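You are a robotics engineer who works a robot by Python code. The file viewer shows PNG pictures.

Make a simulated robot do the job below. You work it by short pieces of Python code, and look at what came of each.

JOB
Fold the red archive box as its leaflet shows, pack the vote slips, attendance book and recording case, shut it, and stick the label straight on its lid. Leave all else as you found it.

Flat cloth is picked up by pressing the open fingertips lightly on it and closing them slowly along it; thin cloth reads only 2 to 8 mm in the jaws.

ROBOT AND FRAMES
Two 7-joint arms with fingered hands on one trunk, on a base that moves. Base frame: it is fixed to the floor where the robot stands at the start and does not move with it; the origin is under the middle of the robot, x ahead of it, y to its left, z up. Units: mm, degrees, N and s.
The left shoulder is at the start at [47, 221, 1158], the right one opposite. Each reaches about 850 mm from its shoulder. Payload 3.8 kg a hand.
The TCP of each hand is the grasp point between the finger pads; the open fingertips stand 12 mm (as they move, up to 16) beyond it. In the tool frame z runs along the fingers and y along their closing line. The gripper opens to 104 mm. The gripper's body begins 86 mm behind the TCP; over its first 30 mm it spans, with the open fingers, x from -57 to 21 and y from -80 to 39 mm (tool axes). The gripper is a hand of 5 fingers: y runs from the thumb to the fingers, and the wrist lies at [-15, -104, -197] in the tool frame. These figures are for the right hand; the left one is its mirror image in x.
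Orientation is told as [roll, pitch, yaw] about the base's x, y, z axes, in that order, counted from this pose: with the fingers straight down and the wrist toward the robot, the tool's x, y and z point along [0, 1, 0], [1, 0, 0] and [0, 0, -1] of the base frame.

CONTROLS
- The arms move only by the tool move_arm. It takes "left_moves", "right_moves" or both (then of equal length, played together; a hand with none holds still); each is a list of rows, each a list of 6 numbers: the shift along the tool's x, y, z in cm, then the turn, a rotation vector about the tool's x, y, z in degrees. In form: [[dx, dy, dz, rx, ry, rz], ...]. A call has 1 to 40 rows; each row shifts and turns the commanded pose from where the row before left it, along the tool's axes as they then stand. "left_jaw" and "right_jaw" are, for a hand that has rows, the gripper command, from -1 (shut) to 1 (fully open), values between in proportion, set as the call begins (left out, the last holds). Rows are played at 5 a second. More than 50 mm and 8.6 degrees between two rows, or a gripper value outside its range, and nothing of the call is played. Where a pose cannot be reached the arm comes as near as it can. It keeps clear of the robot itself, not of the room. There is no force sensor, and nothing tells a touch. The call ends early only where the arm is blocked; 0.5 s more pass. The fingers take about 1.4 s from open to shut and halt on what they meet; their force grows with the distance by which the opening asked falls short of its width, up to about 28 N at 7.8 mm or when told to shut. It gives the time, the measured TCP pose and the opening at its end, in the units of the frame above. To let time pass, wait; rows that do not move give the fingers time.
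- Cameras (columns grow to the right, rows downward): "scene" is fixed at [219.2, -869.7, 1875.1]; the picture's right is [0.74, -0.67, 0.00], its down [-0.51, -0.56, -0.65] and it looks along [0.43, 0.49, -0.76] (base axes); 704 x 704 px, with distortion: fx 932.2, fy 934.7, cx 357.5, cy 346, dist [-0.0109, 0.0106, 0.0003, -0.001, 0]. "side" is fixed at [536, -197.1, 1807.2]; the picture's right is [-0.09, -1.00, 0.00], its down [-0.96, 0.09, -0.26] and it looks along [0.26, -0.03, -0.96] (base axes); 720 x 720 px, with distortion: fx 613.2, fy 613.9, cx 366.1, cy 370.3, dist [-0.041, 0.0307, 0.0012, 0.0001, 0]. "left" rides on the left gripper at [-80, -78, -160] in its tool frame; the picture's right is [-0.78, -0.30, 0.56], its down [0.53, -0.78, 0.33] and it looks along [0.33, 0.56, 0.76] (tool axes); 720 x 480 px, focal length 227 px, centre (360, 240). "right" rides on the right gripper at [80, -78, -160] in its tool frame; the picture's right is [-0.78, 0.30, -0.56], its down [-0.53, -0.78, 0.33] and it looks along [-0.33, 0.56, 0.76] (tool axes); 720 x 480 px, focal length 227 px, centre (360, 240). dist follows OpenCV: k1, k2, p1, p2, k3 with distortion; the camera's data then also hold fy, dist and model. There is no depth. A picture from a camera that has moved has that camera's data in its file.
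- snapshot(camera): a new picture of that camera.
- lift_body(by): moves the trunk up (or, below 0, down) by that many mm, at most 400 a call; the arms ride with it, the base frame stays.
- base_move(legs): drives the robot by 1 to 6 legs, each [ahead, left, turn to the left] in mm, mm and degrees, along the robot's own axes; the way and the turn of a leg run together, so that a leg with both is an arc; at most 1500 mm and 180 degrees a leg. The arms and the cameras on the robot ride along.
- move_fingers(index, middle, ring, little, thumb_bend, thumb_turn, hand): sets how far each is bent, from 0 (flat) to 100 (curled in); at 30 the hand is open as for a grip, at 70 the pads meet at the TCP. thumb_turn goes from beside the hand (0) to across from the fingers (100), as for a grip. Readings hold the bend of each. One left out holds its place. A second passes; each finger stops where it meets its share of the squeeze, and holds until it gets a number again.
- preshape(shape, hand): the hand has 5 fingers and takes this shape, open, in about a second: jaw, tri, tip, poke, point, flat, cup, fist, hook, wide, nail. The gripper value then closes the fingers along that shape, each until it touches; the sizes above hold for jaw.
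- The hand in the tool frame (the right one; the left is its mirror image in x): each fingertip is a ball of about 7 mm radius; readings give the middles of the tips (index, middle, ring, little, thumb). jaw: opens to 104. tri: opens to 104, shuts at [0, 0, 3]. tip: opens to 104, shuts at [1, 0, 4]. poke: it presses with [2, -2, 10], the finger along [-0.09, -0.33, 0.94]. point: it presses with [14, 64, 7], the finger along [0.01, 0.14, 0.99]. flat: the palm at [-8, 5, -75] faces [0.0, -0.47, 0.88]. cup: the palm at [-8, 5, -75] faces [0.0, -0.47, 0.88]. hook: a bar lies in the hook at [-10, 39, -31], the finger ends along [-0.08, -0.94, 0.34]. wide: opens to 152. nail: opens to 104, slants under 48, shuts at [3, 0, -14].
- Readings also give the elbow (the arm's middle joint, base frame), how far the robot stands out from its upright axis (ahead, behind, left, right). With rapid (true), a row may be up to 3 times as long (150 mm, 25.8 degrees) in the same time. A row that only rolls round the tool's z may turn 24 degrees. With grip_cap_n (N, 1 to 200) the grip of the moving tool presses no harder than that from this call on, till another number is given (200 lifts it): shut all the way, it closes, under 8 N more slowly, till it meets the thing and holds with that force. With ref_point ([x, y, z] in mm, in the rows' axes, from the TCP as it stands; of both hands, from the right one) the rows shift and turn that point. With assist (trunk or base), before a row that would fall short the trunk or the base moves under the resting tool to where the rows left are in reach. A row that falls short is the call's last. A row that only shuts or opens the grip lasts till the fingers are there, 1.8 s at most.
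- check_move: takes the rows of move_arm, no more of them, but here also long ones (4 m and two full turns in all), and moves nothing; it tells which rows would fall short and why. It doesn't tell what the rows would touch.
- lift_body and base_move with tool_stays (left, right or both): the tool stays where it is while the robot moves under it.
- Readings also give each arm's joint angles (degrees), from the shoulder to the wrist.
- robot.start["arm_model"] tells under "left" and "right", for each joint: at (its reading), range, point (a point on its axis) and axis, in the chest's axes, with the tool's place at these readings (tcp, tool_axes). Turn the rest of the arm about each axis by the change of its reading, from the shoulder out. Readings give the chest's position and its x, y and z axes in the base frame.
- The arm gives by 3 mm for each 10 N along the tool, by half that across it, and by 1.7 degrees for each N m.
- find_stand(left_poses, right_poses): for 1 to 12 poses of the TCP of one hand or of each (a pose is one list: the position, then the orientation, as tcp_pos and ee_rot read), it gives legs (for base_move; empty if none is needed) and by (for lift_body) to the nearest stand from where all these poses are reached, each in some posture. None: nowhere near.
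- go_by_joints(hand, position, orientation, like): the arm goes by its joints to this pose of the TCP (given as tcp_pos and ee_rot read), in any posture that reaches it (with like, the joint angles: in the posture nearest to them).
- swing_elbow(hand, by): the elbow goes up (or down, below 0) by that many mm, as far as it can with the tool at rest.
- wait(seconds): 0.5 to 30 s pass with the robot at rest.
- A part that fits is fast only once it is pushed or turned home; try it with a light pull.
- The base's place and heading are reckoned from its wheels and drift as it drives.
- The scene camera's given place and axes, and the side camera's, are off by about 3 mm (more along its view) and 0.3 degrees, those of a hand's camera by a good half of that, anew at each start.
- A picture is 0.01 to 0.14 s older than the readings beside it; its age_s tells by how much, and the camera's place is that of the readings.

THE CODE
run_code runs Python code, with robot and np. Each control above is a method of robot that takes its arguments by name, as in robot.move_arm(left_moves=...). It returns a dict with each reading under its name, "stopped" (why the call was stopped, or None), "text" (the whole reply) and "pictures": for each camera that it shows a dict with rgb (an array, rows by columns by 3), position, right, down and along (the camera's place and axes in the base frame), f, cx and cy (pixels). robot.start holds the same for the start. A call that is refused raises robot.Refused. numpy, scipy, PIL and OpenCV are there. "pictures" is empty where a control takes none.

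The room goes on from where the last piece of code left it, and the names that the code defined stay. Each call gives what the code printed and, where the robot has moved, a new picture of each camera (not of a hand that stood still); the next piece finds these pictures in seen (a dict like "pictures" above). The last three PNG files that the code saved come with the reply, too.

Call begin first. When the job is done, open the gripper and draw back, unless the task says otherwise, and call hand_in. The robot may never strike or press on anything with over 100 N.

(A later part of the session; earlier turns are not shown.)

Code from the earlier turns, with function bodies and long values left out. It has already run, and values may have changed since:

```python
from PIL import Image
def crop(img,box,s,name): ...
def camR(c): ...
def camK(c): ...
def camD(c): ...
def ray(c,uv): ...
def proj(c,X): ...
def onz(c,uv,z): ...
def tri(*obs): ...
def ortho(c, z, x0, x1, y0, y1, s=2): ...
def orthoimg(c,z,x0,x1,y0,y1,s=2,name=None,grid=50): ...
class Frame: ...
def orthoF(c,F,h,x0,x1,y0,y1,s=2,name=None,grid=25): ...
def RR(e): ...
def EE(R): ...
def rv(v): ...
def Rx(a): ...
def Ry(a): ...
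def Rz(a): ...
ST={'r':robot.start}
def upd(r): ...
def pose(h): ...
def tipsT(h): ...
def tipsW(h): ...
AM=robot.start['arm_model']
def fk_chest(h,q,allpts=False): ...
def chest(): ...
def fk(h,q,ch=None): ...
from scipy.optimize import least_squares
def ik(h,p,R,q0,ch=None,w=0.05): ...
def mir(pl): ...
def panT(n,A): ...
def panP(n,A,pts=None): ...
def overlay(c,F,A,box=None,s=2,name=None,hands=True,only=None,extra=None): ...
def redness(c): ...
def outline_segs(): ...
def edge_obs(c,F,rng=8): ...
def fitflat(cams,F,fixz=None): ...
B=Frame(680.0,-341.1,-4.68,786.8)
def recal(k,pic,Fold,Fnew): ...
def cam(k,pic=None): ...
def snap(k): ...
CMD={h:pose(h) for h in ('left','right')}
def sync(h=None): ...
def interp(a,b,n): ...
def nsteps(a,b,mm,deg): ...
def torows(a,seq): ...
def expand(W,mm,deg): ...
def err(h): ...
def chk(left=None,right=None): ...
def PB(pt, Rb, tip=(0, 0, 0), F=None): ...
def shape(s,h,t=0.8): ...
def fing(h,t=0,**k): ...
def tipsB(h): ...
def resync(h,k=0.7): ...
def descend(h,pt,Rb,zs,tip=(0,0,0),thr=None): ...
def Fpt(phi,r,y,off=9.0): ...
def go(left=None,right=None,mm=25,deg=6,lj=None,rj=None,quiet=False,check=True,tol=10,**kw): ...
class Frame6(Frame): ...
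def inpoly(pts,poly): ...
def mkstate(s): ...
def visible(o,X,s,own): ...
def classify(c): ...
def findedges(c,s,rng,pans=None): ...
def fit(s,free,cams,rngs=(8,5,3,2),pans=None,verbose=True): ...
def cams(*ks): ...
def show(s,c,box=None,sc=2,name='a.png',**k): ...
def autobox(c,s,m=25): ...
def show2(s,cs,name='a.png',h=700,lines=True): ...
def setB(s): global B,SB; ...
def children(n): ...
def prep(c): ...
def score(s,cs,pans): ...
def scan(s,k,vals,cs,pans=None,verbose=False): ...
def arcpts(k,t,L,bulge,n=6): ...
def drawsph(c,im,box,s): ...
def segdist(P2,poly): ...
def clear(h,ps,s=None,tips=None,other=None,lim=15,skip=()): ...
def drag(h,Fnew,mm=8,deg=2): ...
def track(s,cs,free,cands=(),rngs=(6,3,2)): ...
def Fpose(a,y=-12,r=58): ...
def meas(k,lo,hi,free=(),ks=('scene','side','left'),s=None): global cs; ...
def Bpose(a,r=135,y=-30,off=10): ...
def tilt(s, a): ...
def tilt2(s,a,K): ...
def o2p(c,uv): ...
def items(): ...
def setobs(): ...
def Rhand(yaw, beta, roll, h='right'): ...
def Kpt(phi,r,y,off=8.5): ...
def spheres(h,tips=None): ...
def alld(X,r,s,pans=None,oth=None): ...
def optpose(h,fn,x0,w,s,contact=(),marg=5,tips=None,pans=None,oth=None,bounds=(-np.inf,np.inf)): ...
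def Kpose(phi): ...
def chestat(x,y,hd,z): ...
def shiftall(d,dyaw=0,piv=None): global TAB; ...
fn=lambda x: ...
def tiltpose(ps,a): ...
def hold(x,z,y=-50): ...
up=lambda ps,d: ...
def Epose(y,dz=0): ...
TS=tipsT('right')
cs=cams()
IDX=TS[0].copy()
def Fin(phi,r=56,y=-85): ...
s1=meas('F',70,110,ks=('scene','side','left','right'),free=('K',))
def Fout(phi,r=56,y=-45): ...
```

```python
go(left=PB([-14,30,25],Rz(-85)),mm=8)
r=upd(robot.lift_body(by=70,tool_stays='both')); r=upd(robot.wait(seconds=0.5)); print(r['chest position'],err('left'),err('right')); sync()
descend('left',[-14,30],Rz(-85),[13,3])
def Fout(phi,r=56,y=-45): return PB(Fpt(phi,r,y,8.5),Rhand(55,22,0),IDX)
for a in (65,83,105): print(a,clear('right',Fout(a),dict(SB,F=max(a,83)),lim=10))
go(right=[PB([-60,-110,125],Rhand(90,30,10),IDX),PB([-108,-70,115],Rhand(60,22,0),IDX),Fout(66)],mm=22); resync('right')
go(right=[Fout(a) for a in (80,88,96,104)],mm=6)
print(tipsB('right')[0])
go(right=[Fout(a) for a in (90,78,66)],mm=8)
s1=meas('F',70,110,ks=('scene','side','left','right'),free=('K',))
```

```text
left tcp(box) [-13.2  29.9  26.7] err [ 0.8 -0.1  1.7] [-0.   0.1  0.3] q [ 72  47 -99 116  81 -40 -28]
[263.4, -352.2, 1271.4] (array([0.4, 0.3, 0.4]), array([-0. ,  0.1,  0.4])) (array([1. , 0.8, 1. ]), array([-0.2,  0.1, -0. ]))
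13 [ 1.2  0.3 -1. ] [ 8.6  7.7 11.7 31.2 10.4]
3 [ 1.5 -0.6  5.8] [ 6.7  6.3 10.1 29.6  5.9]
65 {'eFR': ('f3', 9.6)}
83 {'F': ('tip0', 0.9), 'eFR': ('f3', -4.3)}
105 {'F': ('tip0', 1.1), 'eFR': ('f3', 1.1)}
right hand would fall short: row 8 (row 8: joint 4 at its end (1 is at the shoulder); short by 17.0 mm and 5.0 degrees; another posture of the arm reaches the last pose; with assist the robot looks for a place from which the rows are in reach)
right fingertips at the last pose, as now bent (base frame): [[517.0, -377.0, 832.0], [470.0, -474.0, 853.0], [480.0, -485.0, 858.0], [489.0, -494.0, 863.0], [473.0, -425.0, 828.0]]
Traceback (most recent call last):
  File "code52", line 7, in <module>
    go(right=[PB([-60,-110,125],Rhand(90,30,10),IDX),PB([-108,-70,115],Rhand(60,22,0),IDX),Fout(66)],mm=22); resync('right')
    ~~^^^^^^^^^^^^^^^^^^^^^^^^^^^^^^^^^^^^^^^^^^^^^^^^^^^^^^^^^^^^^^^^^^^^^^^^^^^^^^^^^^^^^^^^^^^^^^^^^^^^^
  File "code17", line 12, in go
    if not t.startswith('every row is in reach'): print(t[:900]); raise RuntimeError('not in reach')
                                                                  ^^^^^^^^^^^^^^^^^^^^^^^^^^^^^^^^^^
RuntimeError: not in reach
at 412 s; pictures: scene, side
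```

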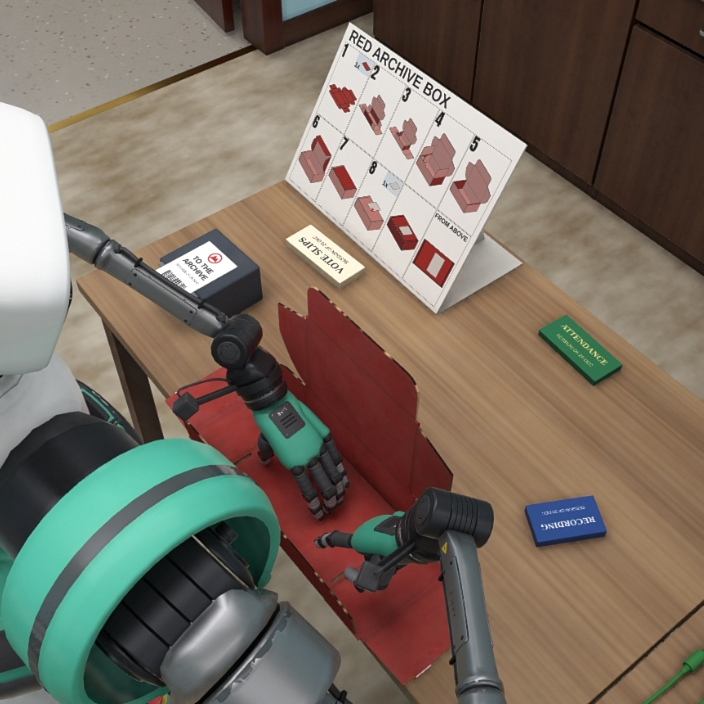

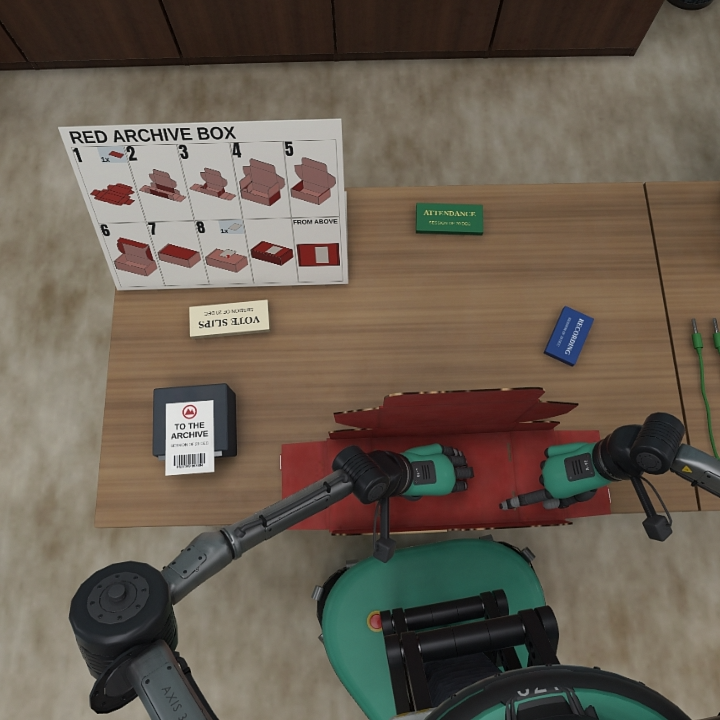

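```python
for q4 in (144,135,125,30,10):
    pts=fk('right',[20,50,-40,q4,0,0,0])[2]; print(q4,round(np.linalg.norm(pts[5]-pts[1])),end='; ')
def shoulder(h): 
    c,Rc=chest(); return c+Rc@np.array(AM[h]['point'][1])
def wristp(h,ps): return ps[0]+ps[1]@np.array([-15 if h=='right' else 15,-104,-197.])
def reach(h,ps): return float(np.linalg.norm(wristp(h,ps)-shoulder(h)))
print(B.l(shoulder('right')),reach('right',Fout(66)),reach('right',PB([-108,-70,115],Rhand(60,22,0),IDX)),ST['r']['trunk travel left (down, up)'])
def othersph(h,ps=None):
    oh='left' if h=='right' else 'right'; n,X,r=spheres(oh); p,R=ps or pose(oh); return p+X@R.T,r
def optpose(h,fn,x0,w,s,contact=(),marg=5,tips=None,pans=None,oth=None,rmin=None,rmax=None):
    n,X,r=spheres(h,tips); m=np.full(len(n),float(marg)); x0=np.array(x0,float); w=np.array(w,float)
    for i,k in enumerate(n):
        if k in contact:
            m[i]=-5
            if k.startswith('tip'): m[i-1]=-.5; m[i-2]=min(marg,1); m[i-3]=min(marg,2)
    def f(x):
        p,R=fn(x); D=alld(p+X@R.T,r,s,pans,oth); d=reach(h,(p,R))
        return np.r_[np.maximum(0,m-D).max(0),(x-x0)*w,max(0,(rmin or 0)-d)*.3,max(0,d-(rmax or 1e9))*.3]
    return least_squares(f,x0,x_scale=1.,max_nfev=30).x
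fn=lambda x,a=83:PB(Fpt(a,x[3],x[4],8.5),Rhand(*x[:3]),IDX)
x=optpose('right',fn,[65,25,-25,60,-70],[.1,.1,.1,.5,.15],SB,contact=('tip0',),oth=othersph('right'),rmin=340,marg=8); print(x,reach('right',fn(x)))
for a in (66,83,105): print(a,clear('right',fn(x,a),dict(SB,F=max(a,83)),lim=10))
```

```text
144 250; 135 294; 125 340; 30 614; 10 623; [-292.8 -246.7  486.3] 300.20963531970017 242.187867617566 [-342.0, 114.0]
[ 49.2   6.  -35.9  60.1 -70.7] 339.5093144380428
66 {}
83 {'F': ('tip0', 1.9), 'eFR': ('f2', 8.8)}
105 {'F': ('tip0', 2.0)}
at 412 s; pictures: none, as the robot has not moved
```

```python
Fout=lambda a,x=x.copy():PB(Fpt(a,58,x[4],8.5),Rhand(*x[:3]),IDX)
path=[PB([-55,-110,120],Rhand(90,25,0),IDX),PB([-70,-90,112],Rhand(70,10,-25),IDX),PB([-105,-72,95],Rhand(52,4,-35),IDX),Fout(66)]
def pathclear(h,path,s,lim=6,mm=15,**k):
    seq=expand({h:path},mm,6)[h]; worst={}
    for ps in seq:
        for a,b in clear(h,ps,s,lim=lim,**k).items():
            if a not in worst or b[1]<worst[a][1]: worst[a]=b
    rs=[reach(h,ps) for ps in seq]; print('path',worst,'reach',round(min(rs)),round(max(rs))); return worst
w=pathclear('right',path,SB)
assert not w
go(right=path,mm=22); resync('right')
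go(right=[Fout(a) for a in (80,88,96,104)],mm=6)
print(tipsB('right')[0])
go(right=[Fout(a) for a in (90,78,66)],mm=8)
s1=meas('F',70,110,ks=('scene','side','left','right'),free=('K',))
```

```text
path {} reach 300 366
right tcp(box) [-120.4 -161.2    9.4] err [ 0.4  0.2 -0.7] [ 0.  -0.2  0.5] q [-23  65 -60 123 -84 -44  73]
right tcp(box) [ -83.9 -163.3   18.4] err [-0.3 -1.9 -0.5] [-0.1 -0.3 -0. ] q [-20  66 -57 124 -78 -40  71]
[-70.9 -71.4  58.7]
right tcp(box) [-121.8 -161.5   10.9] err [-1.  -0.   0.8] [-0.2 -0.3 -0.2] q [-24  65 -60 123 -84 -44  73]
F [(92, 96), (98, 90), (94, 83), (96, 82), (88, 67)]
{'x': 625.1, 'y': -338.5, 'yaw': -2.9, 'F': 91.7, 'K': 88.2} med 0.58 n 733
at 423 s; pictures: scene, right, left, side
```

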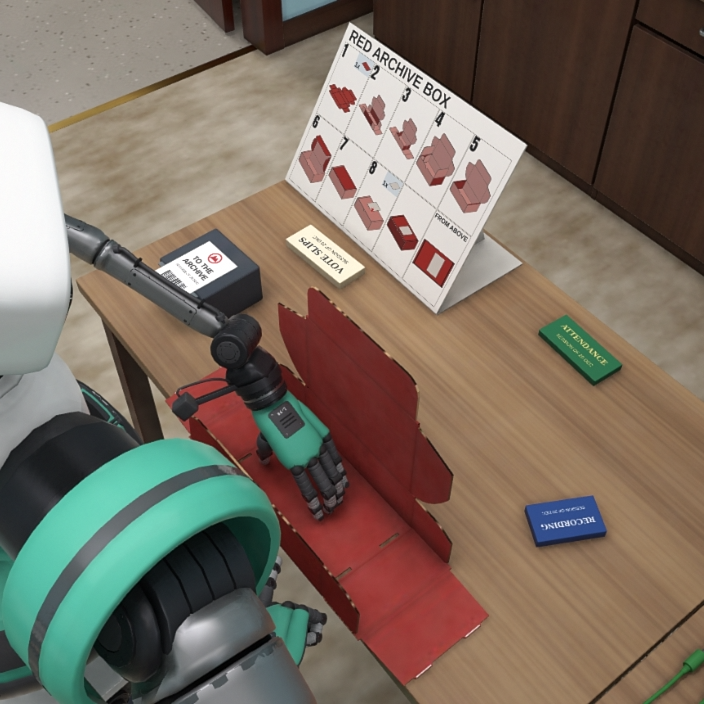

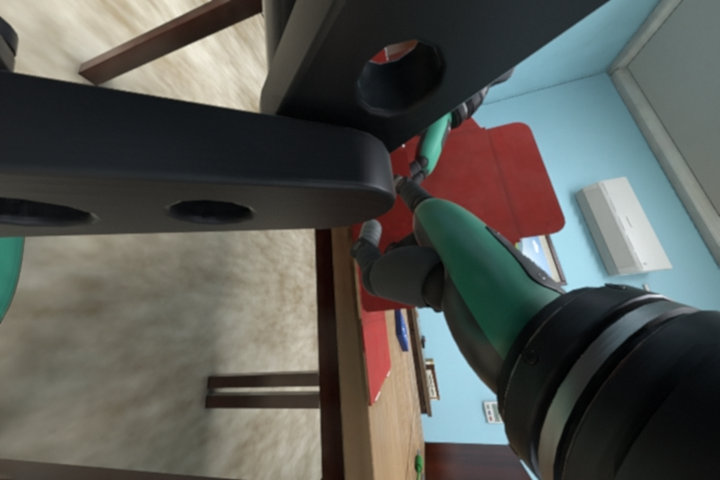

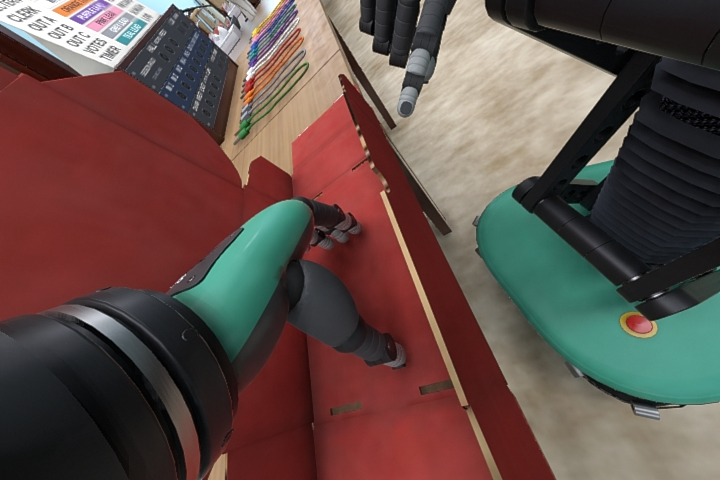

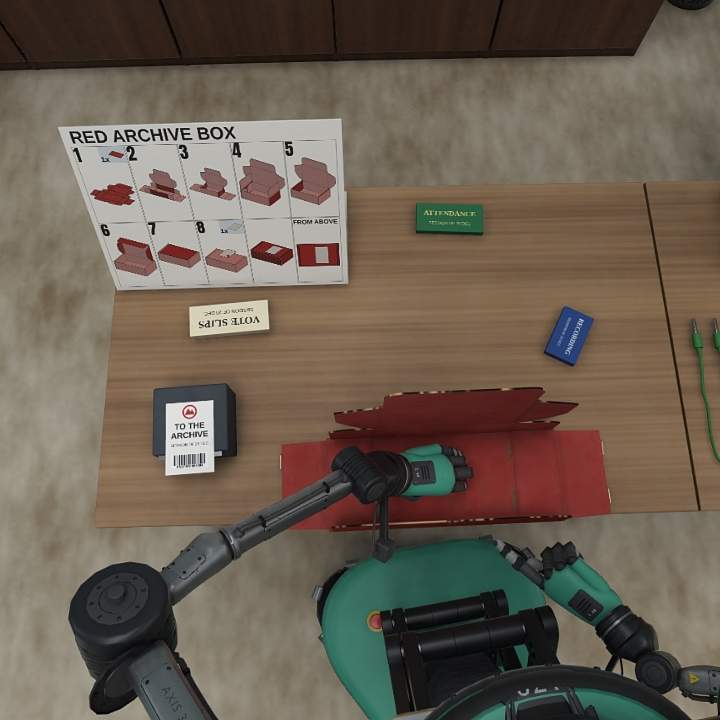

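```python
setB(s1)
def earpt(sx,sy,e,r,z,off=9.):
    a=np.radians(e); return [sx*74.5+r*(-sx*np.sin(a))+off*sx*np.cos(a),sy*115+r*sy*np.cos(a)+off*sy*np.sin(a),z]
def plan_ear(h,sx,nom,tip):
    sy=-1 if h=='right' else 1; name='e'+('K' if sx>0 else 'F')+('R' if sy<0 else 'L'); out={}
    for e,x0 in nom.items():
        fn=lambda x:PB(earpt(sx,sy,e,x[3],x[4]),Rhand(-sy*x[0],x[1],x[2],h),tip)
        s=dict(SB,**{name:max(e,0)})
        x=optpose(h,fn,x0,[.15,.15,.1,.8,.4],s,contact=('tip0',),oth=othersph(h),rmin=310,rmax=590,marg=7); out[e]=x
        print(e,x,round(reach(h,fn(x))),clear(h,fn(x),s,lim=6))
    def P_(e):
        ks=sorted(out); x=np.array([np.interp(e,ks,[out[k][i] for k in ks]) for i in range(5)])
        return PB(earpt(sx,sy,e,x[3],x[4]),Rhand(-sy*x[0],x[1],x[2],h),tip)
    return P_
EFR=plan_ear('right',-1,{-15:(55,20,-10,55,32),0:(55,20,-10,55,32),40:(65,22,0,55,32),80:(80,25,0,55,32),112:(80,25,0,55,32)},IDX)
w=pathclear('right',[PB([-112,-120,42],Rhand(52,12,-25),IDX),EFR(-15)],SB)
```

```text
-15 [ 55.  20. -10.  55.  32.] 336 {}
0 [ 55.  20. -10.  55.  32.] 341 {'eFR': ('tip0', 2.3)}
40 [65. 22.  0. 55. 32.] 374 {'eFR': ('tip0', 2.0)}
80 [80. 25.  0. 55. 32.] 403 {'eFR': ('tip0', 1.5)}
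112 [80. 25.  0. 55. 32.] 398 {'eFR': ('tip0', 1.1)}
path {} reach 332 342
at 423 s; pictures: none, as the robot has not moved
```

```python
ALL=('scene','side','left','right')
go(right=[PB([-112,-120,42],Rhand(52,12,-25),IDX),EFR(-15)],mm=20); resync('right')
go(right=[EFR(e) for e in range(0,113,8)],mm=7)
print(tipsT('right')[0],err('left'))
sa=meas('eFR',70,130,ks=ALL,free=('F',))
upd(robot.wait(seconds=30))
go(right=[EFR(e) for e in (100,88,76,62)],mm=10)
s1=meas('eFR',60,120,ks=ALL,free=('F',))
```

```text
right tcp(box) [-130.7 -253.5   -4.8] err [ 0.1 -0.  -3.2] [ 0.1 -0.4 -0.2] q [-21  89 -55 126 -76 -22 106]
right hand would fall short: row 13, 15, 17, 19, 21, 23 (row 13: joint 3, 7 at its end (1 is at the shoulder); short by 4.0 mm and 1.0 degrees; another posture of the arm reaches the last pose; with assist the robot looks for a place from which the rows are in reach)
right fingertips at the last pose, as now bent (base frame): [[600.0, -441.0, 819.0], [597.0, -547.0, 846.0], [611.0, -553.0, 851.0], [623.0, -557.0, 856.0], [579.0, -502.0, 818.0]]
Traceback (most recent call last):
  File "code56", line 4, in <module>
    go(right=[EFR(e) for e in range(0,113,8)],mm=7)
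    ~~^^^^^^^^^^^^^^^^^^^^^^^^^^^^^^^^^^^^^^^^^^^^^
  File "code17", line 12, in go
    if not t.startswith('every row is in reach'): print(t[:900]); raise RuntimeError('not in reach')
                                                                  ^^^^^^^^^^^^^^^^^^^^^^^^^^^^^^^^^^
RuntimeError: not in reach
at 428 s; pictures: scene, right, side
```

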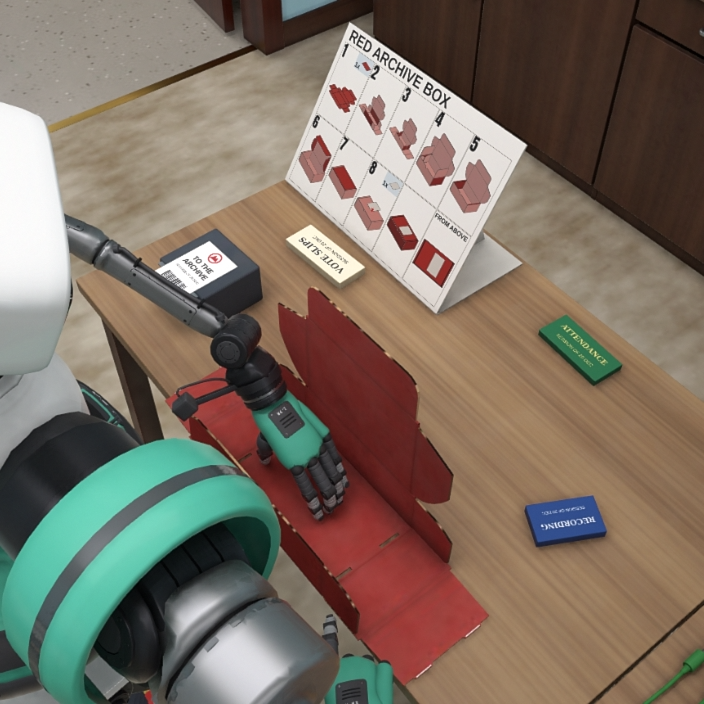

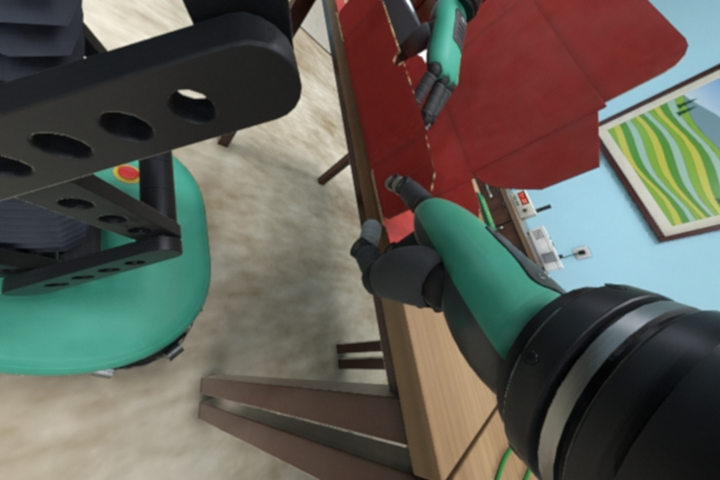

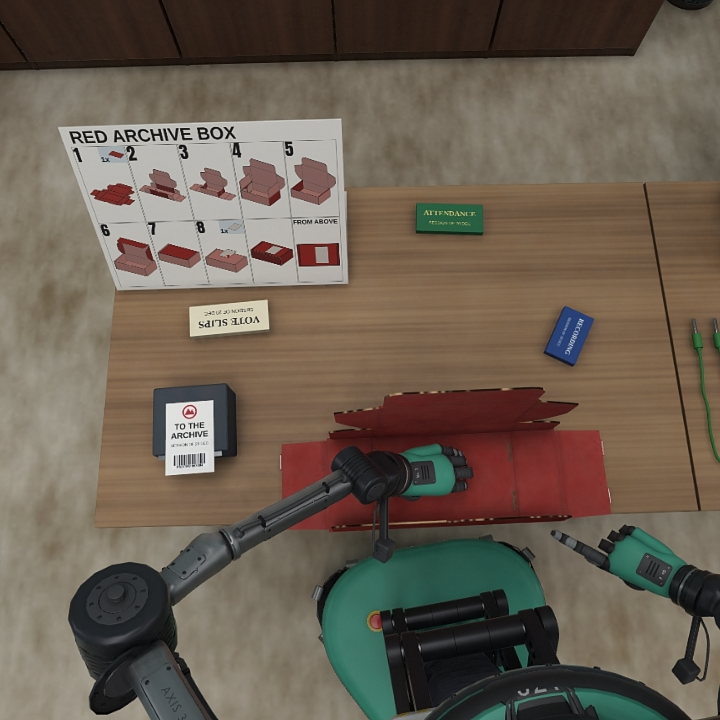

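```python
EFR=plan_ear('right',-1,{-15:(55,20,-10,55,32),0:(52,22,-10,55,32),40:(48,28,-10,55,32),80:(50,32,-10,55,32),112:(54,34,-10,55,32)},IDX)
go(right=[EFR(e) for e in range(0,113,8)],mm=7)
print(tipsT('right')[0],err('left'))
sa=meas('eFR',70,130,ks=ALL,free=('F',))
upd(robot.wait(seconds=30))
go(right=[EFR(e) for e in (100,88,76,62)],mm=10)
s1=meas('eFR',60,120,ks=ALL,free=('F',))
```

```text
-15 [ 55.  20. -10.  55.  32.] 336 {}
0 [ 52.  22. -10.  55.  32.] 329 {'eFR': ('tip0', 2.3)}
40 [ 48.  28. -10.  55.  32.] 314 {'eFR': ('tip0', 2.0)}
80 [ 50.  32. -10.  55.  32.] 313 {'eFR': ('tip0', 1.3)}
112 [ 54.  34. -10.  55.  32.] 315 {'eFR': ('tip0', 0.8)}
right tcp(box) [ -59.5 -194.5   22.6] err [-1.3 -0.2  1.2] [ 0.   0.1 -0.1] q [  1  75 -53 131  21 -37  18]
[  2.  101.3 -32.7] (array([ 2.7, -3.3,  6.2]), array([-1. , -0.6,  0.3]))
eFR [(124, 35), (126, 34), (122, 34), (120, 32), (128, 32)]
{'x': 629.4, 'y': -337.5, 'yaw': -0.9, 'eFR': 123.6, 'F': 87.6} med 0.87 n 785
right tcp(box) [ -76.8 -236.2   15.9] err [-1.4 -0.2  0.9] [ 0.   0.3 -0.2] q [-10  84 -49 131  -1 -26  42]
eFR [(98, 50), (96, 48), (100, 47), (94, 43), (102, 43)]
{'x': 627.1, 'y': -338.7, 'yaw': -0.4, 'eFR': 96.0, 'F': 87.5} med 0.88 n 829
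at 473 s; pictures: scene, right, left, side
```

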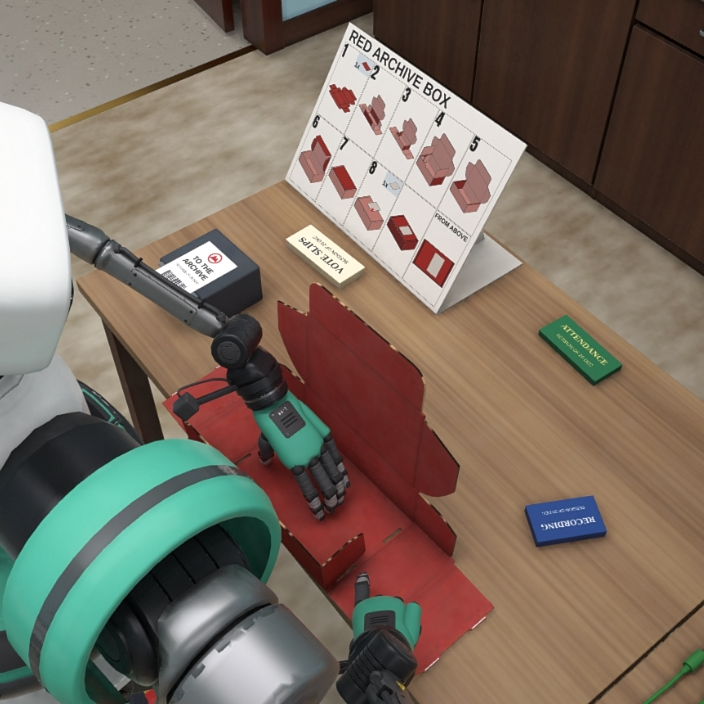

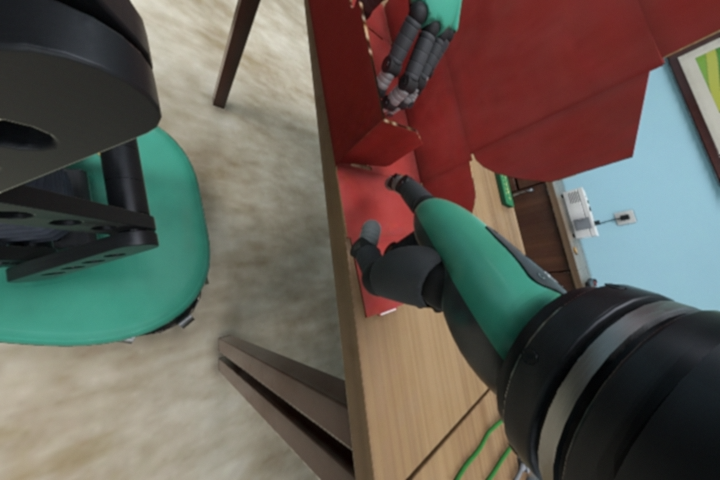

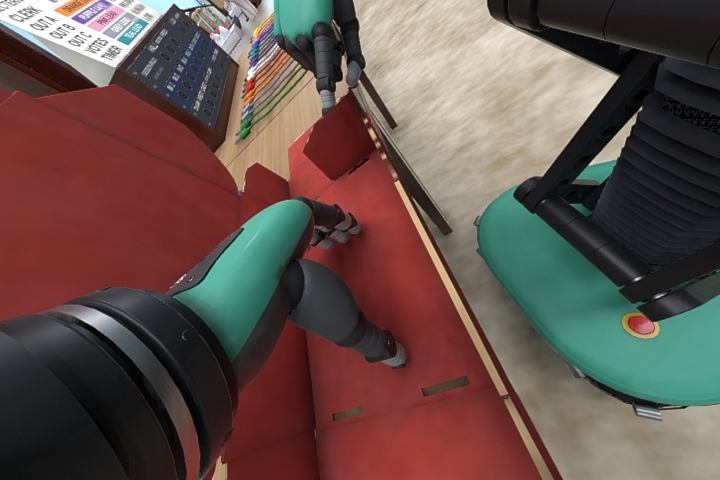

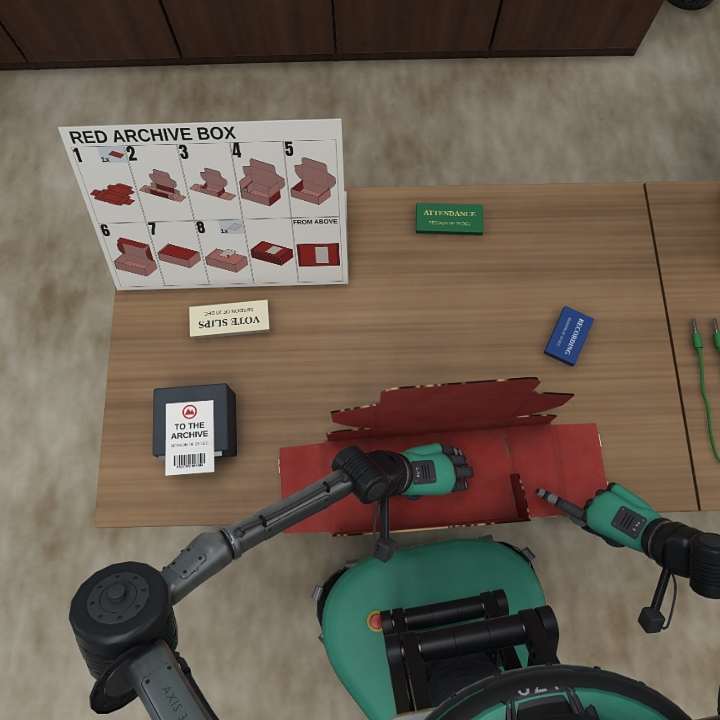

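```python
s1=fit(s1,['x','y','yaw','F','K','eFR'],cs,rngs=(3,2))
def multi(s,views,name='a.png',h=560,lines=True,only=None):
    F,A=mkstate(s); ims=[]
    for c,b in views: ims.append(overlay(c,F if lines else None,A,b,h/(b[3]-b[1]),hands=lines,only=only))
    o=Image.new('RGB',(sum(i.width for i in ims),h)); x=0
    for i in ims: o.paste(i,(x,0)); x+=i.width
    o.save(name)
def around(c,pts,m=25,F=None):
    u=proj(c,(F or B).w(pts)); H,W=c['rgb'].shape[:2]; cx,cy=(u.min(0)+u.max(0))/2; r_=max((u.max(0)-u.min(0)).max()/2+m,30)
    x0=int(np.clip(cx-r_,0,max(0,W-2*r_))); y0=int(np.clip(cy-r_,0,max(0,H-2*r_))); return (c,(x0,y0,int(min(W,x0+2*r_)),int(min(H,y0+2*r_))))
setB(s1)
multi(s1,[around(c,panP('eFR',s1)) for c in cs[1:]],h=480)
```

```text
{'x': 626.6, 'y': -338.0, 'yaw': -0.9, 'F': 88.3, 'K': 86.4, 'eFR': 95.2} med 0.79 n 899
at 473 s; pictures: a.png
```

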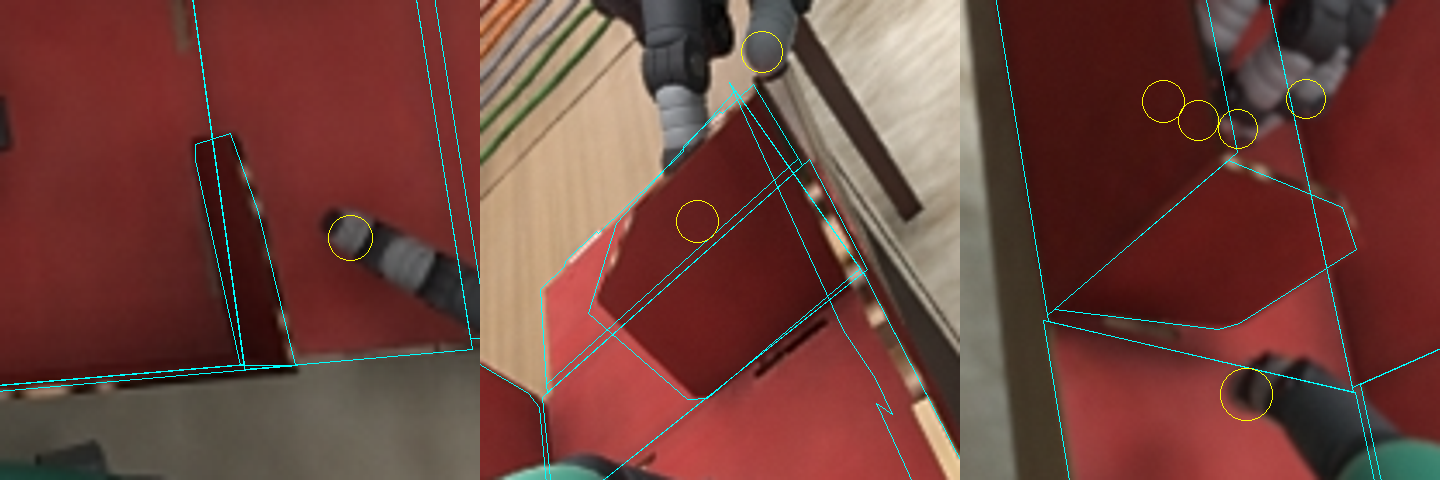

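```python
SB['F']=86
go(left=PB([-14,30,22],Rz(-85)),mm=8); resync('left')
go(left=PB([-10,8,22],Rz(-87)),mm=15); descend('left',[-10,8],Rz(-87),[12,2])
EKR=plan_ear('right',1,{-15:(98,28,20,55,32),0:(98,28,20,55,32),40:(90,30,10,55,32),80:(78,32,0,55,32),115:(72,34,0,55,32)},IDX)
path=[PB([-20,-215,50],Rhand(62,33,0),IDX),PB([60,-225,45],Rhand(85,30,10),IDX),PB([100,-205,36],Rhand(98,28,20),IDX),EKR(-15)]
w=pathclear('right',path,SB)
```

```text
left tcp(box) [-14.4  31.   22.1] err [-0.4  1.   0.1] [ 0.1 -0.1 -0.3] q [  63   41 -102  103   81  -33  -34]
left tcp(box) [-10.8   6.7  21.8] err [-0.8 -1.3 -0.2] [0.2 0.  0.1] q [  63   37 -102  100   81  -34  -34]
12 [-0.1  0.1 -2. ] [ 6.6  5.7  9.8 29.3  8.3]
2 [ 2.3 -2.9  6.6] [ 6.6  6.9 10.1 29.7  6.4]
-15 [98. 28. 20. 55. 32.] 571 {}
0 [98. 28. 20. 55. 32.] 561 {'eKR': ('tip0', -1.5)}
40 [90. 30. 10. 55. 32.] 491 {'eKR': ('tip0', -1.1)}
80 [78. 32.  0. 55. 32.] 419 {'eKR': ('tip0', 0.4)}
115 [72. 34.  0. 55. 32.] 395 {'eKR': ('tip0', 2.1)}
path {} reach 319 581
at 477 s; pictures: scene, left, side
```

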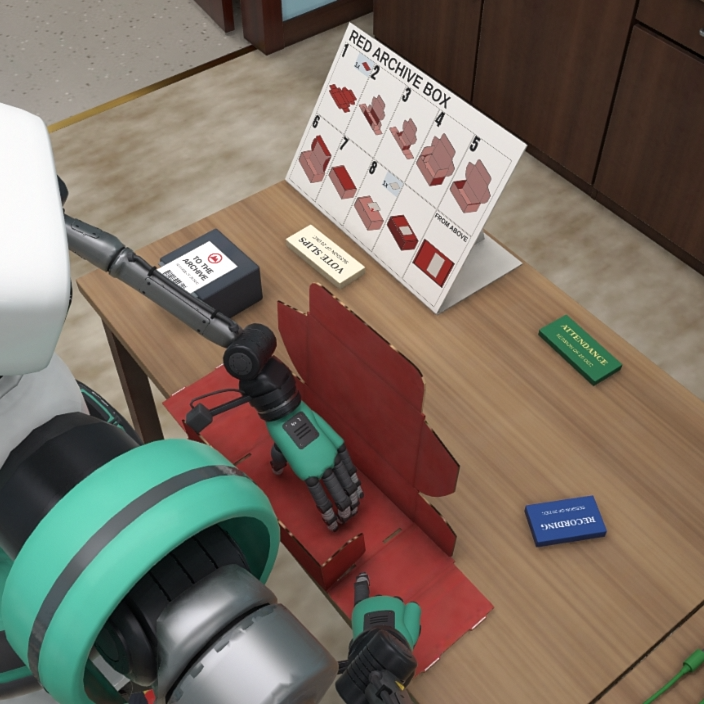

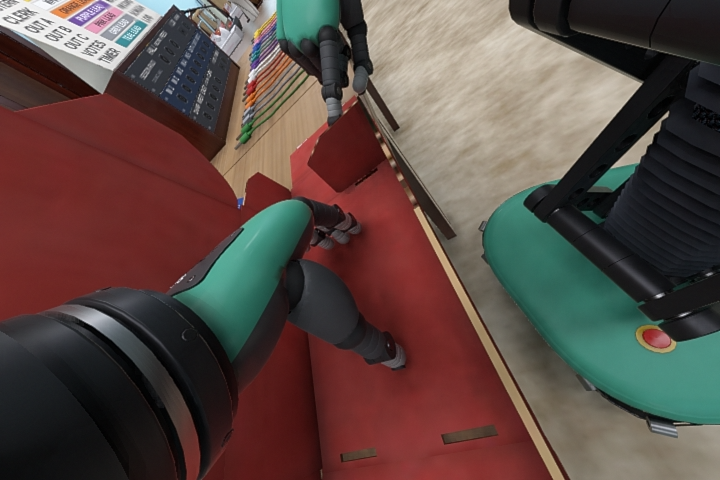

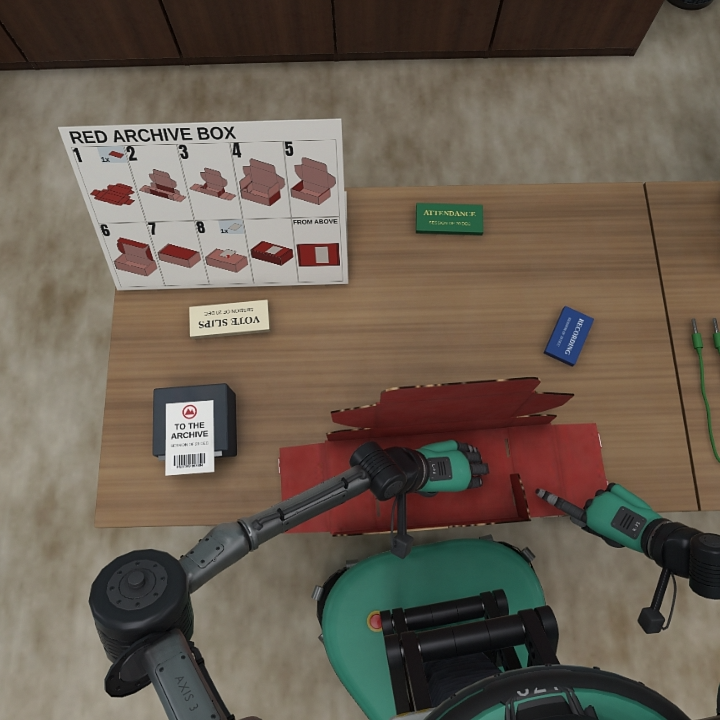

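```python
go(right=path,mm=22); resync('right')
go(right=[EKR(e) for e in range(0,105,8)],mm=7)
print(tipsT('right')[0],err('left'))
sa=meas('eKR',70,130,ks=ALL,free=('K',))
multi(sa,[around(c,panP('eKR',sa)) for c in cs],h=400)
```

```text
right tcp(box) [  98.4 -261.2    7.8] err [-1.   1.4 -0.9] [ 0.1  0.3 -0.1] q [ 36  41 -42  59  93 -84 -80]
right tcp(box) [   2.1 -208.6   18.2] err [-0.9 -0.8  0.4] [0.  0.2 0.1] q [  7  64 -39 112  74 -46 -42]
[ 13.8  96.8 -25.9] (array([ 0.6, -3.2,  6. ]), array([-1.3, -0.6,  0.1]))
eKR [(104, 38), (108, 36), (106, 36), (102, 36), (110, 30)]
{'x': 629.4, 'y': -339.3, 'yaw': -1.0, 'eKR': 103.8, 'K': 84.6} med 0.61 n 731
at 492 s; pictures: scene, right, left, side, a.png
```

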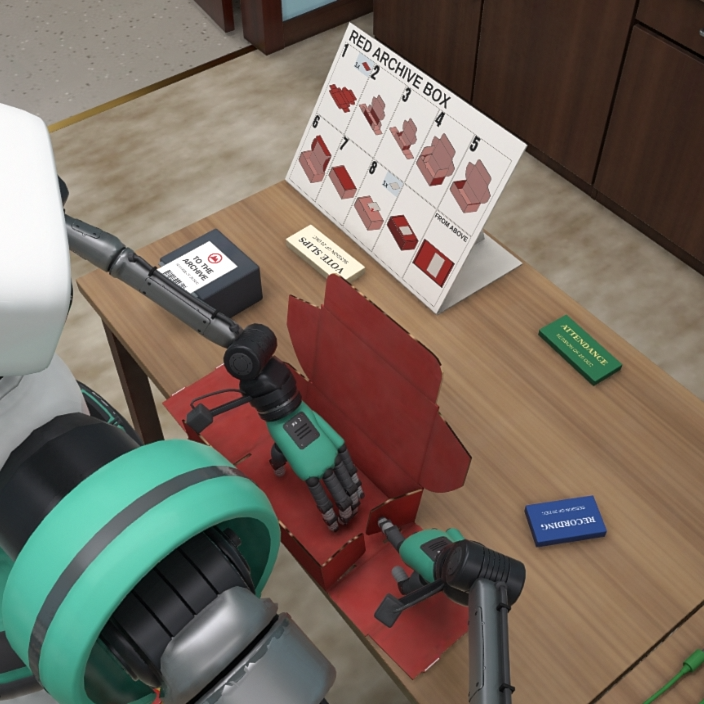

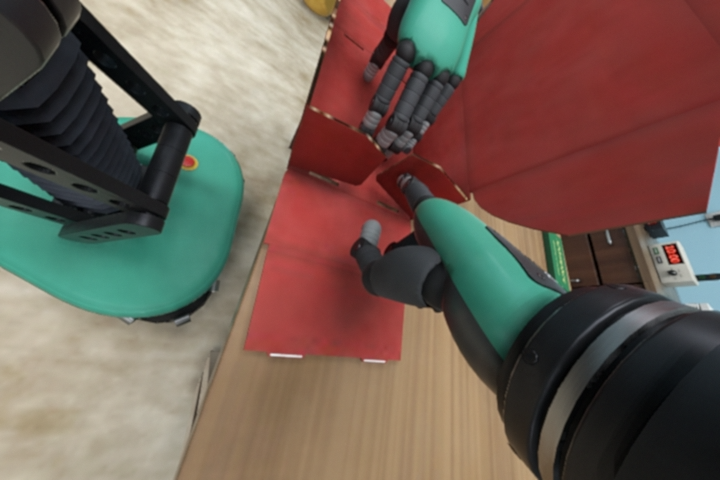

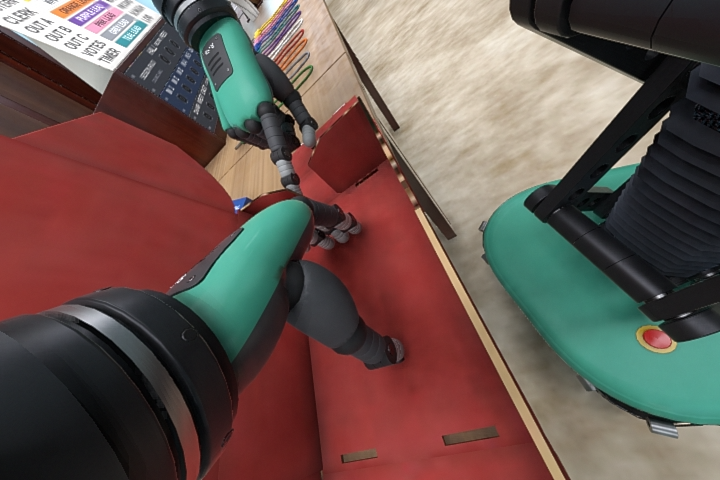

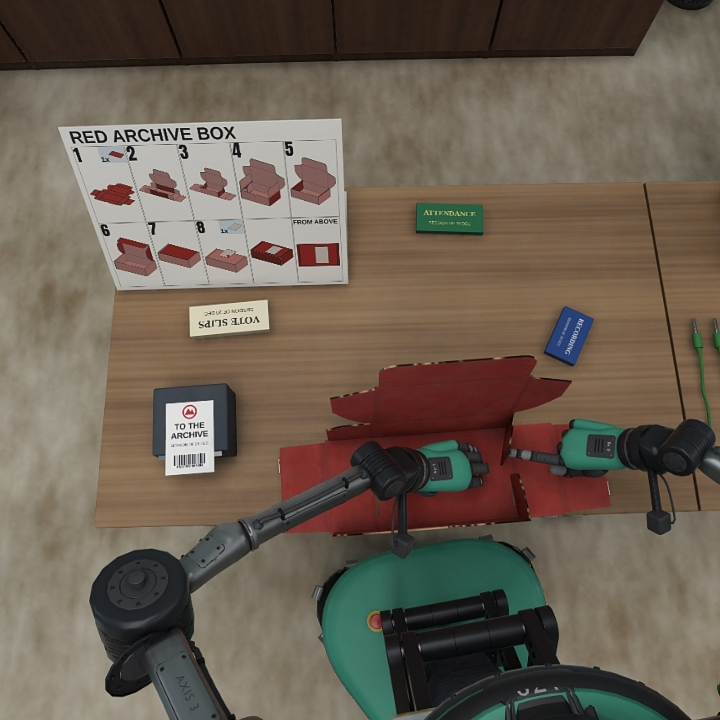

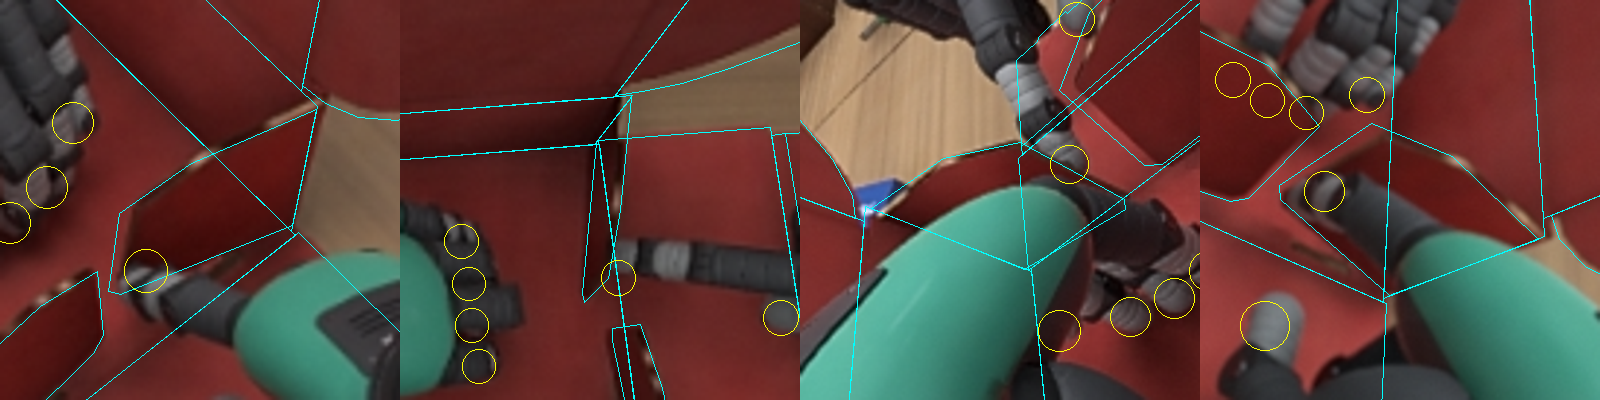

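```python
go(right=[EKR(e) for e in (109,113)],mm=7)
sa=meas('eKR',90,130,ks=ALL,free=('K','lid'))
upd(robot.wait(seconds=28))
go(right=[EKR(e) for e in (100,88,76,62)],mm=10)
s1=meas('eKR',60,120,ks=ALL,free=('K','lid','F','eFR'))
multi(s1,[around(c,panP('eKR',s1)) for c in cs],h=400)
```

```text
right tcp(box) [   1.2 -199.9   18.1] err [-0.5 -1.1 -0.6] [-0.   0.2  0.5] q [  7  63 -39 113  70 -47 -38]
eKR [(122, 20), (120, 19), (126, 18), (124, 18), (128, 18)]
{'x': 625.7, 'y': -338.9, 'yaw': -0.1, 'eKR': 119.8, 'K': 81.8, 'lid': 8.6} med 0.91 n 664
right tcp(box) [  24.9 -246.6   16.3] err [-0.5 -0.1  3. ] [ 0.2 -0.1  0.2] q [ 11  63 -37  99  91 -55 -65]
eKR [(92, 7), (88, 7), (84, 7), (98, 7), (82, 7)]
{'x': 629.6, 'y': -338.7, 'yaw': 1.1, 'eKR': 92.7, 'K': 82.5, 'lid': 7.3, 'F': 85.6, 'eFR': 92.6} med 0.87 n 681
at 531 s; pictures: scene, right, side, a.png
```

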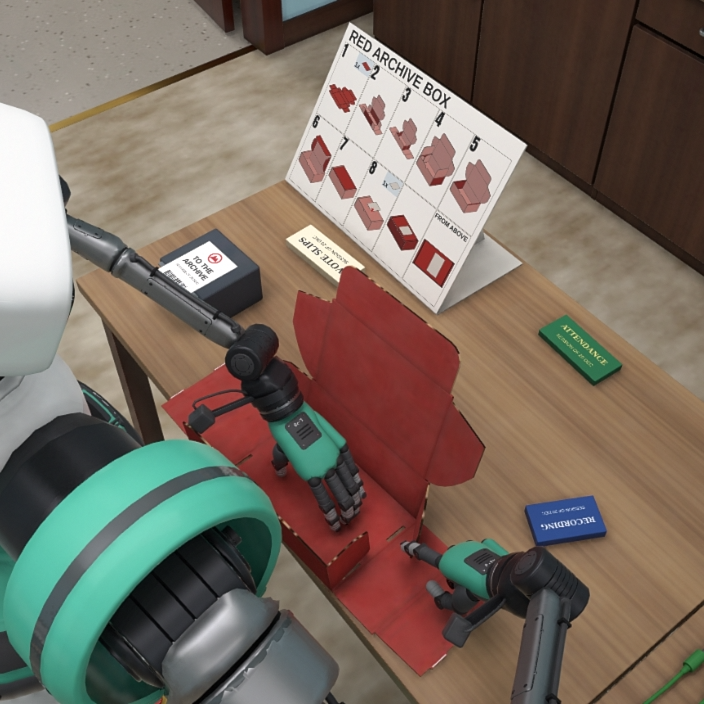

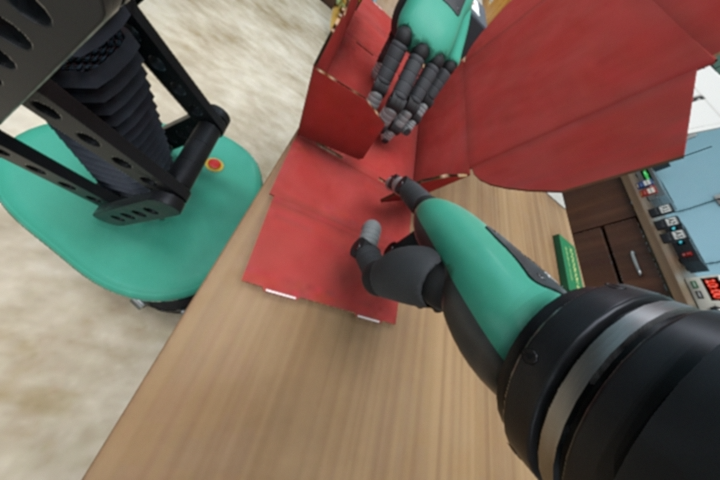

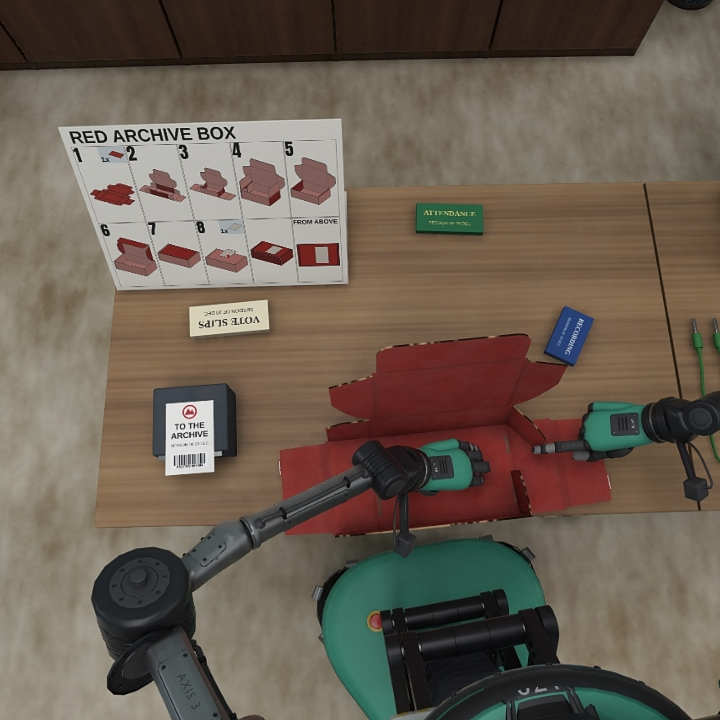

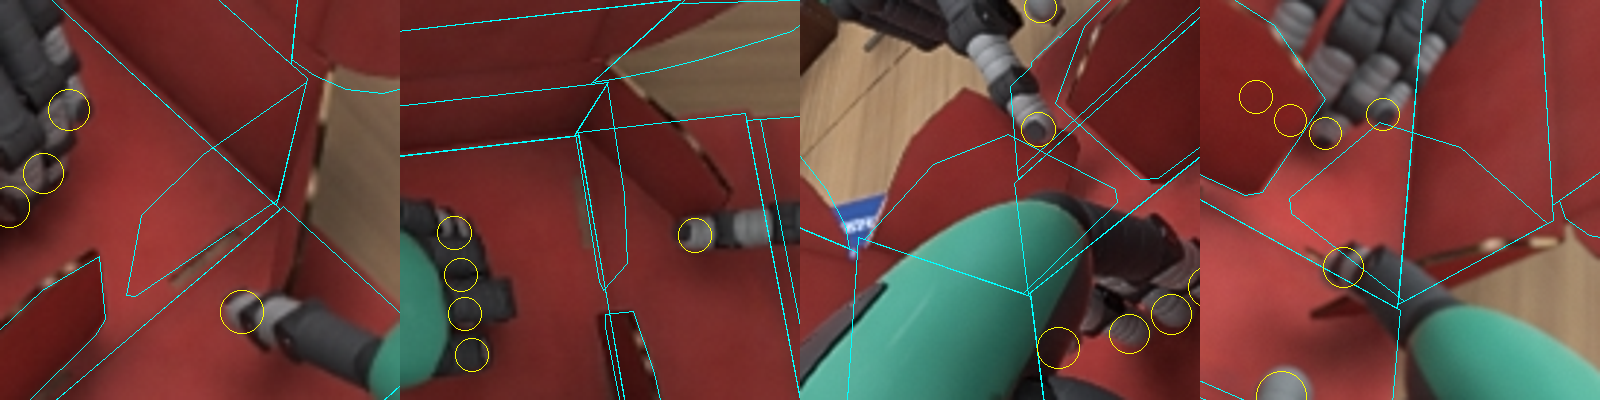

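```python
go(right=[PB([5,-160,40],Rhand(80,32,0),IDX),PB([0,-215,50],Rhand(78,32,0),IDX)],mm=12)
cs=cams()
def remeas(s,cs,scans,free,passes=1):
    s=dict(s)
    for _ in range(passes):
        for k,(lo,hi) in scans.items(): s=scan(s,k,np.arange(lo,hi,1.5),cs,verbose=False)
        s=fit(s,free,cs,rngs=(4,2))
    return s
s1=fit(dict(SB),['x','y','yaw'],cs,rngs=(6,3,2),pans=['base','SL','SR','IL','IR'])
s1=remeas(dict(s1,lid=0),cs,{'K':(66,95),'F':(75,95),'eKR':(20,100),'eFR':(80,105)},['x','y','yaw','K','lid','F','eKR','eFR'])
show2(s1,[cs[1],cs[3]],h=600)
```

```text
right tcp(box) [  -7.7 -312.2   37.6] err [1.1 0.7 4.1] [-0.2 -0.3  0.4] q [ -5  82 -31 108 106 -40 -73]
{'x': 632.5, 'y': -338.3, 'yaw': 0.4} med 0.73 n 398
{'x': 632.4, 'y': -339.2, 'yaw': 0.4, 'K': 77.5, 'lid': -2.6, 'F': 82.7, 'eKR': 64.1, 'eFR': 92.2} med 0.69 n 1020
at 538 s; pictures: scene, right, side, a.png
```

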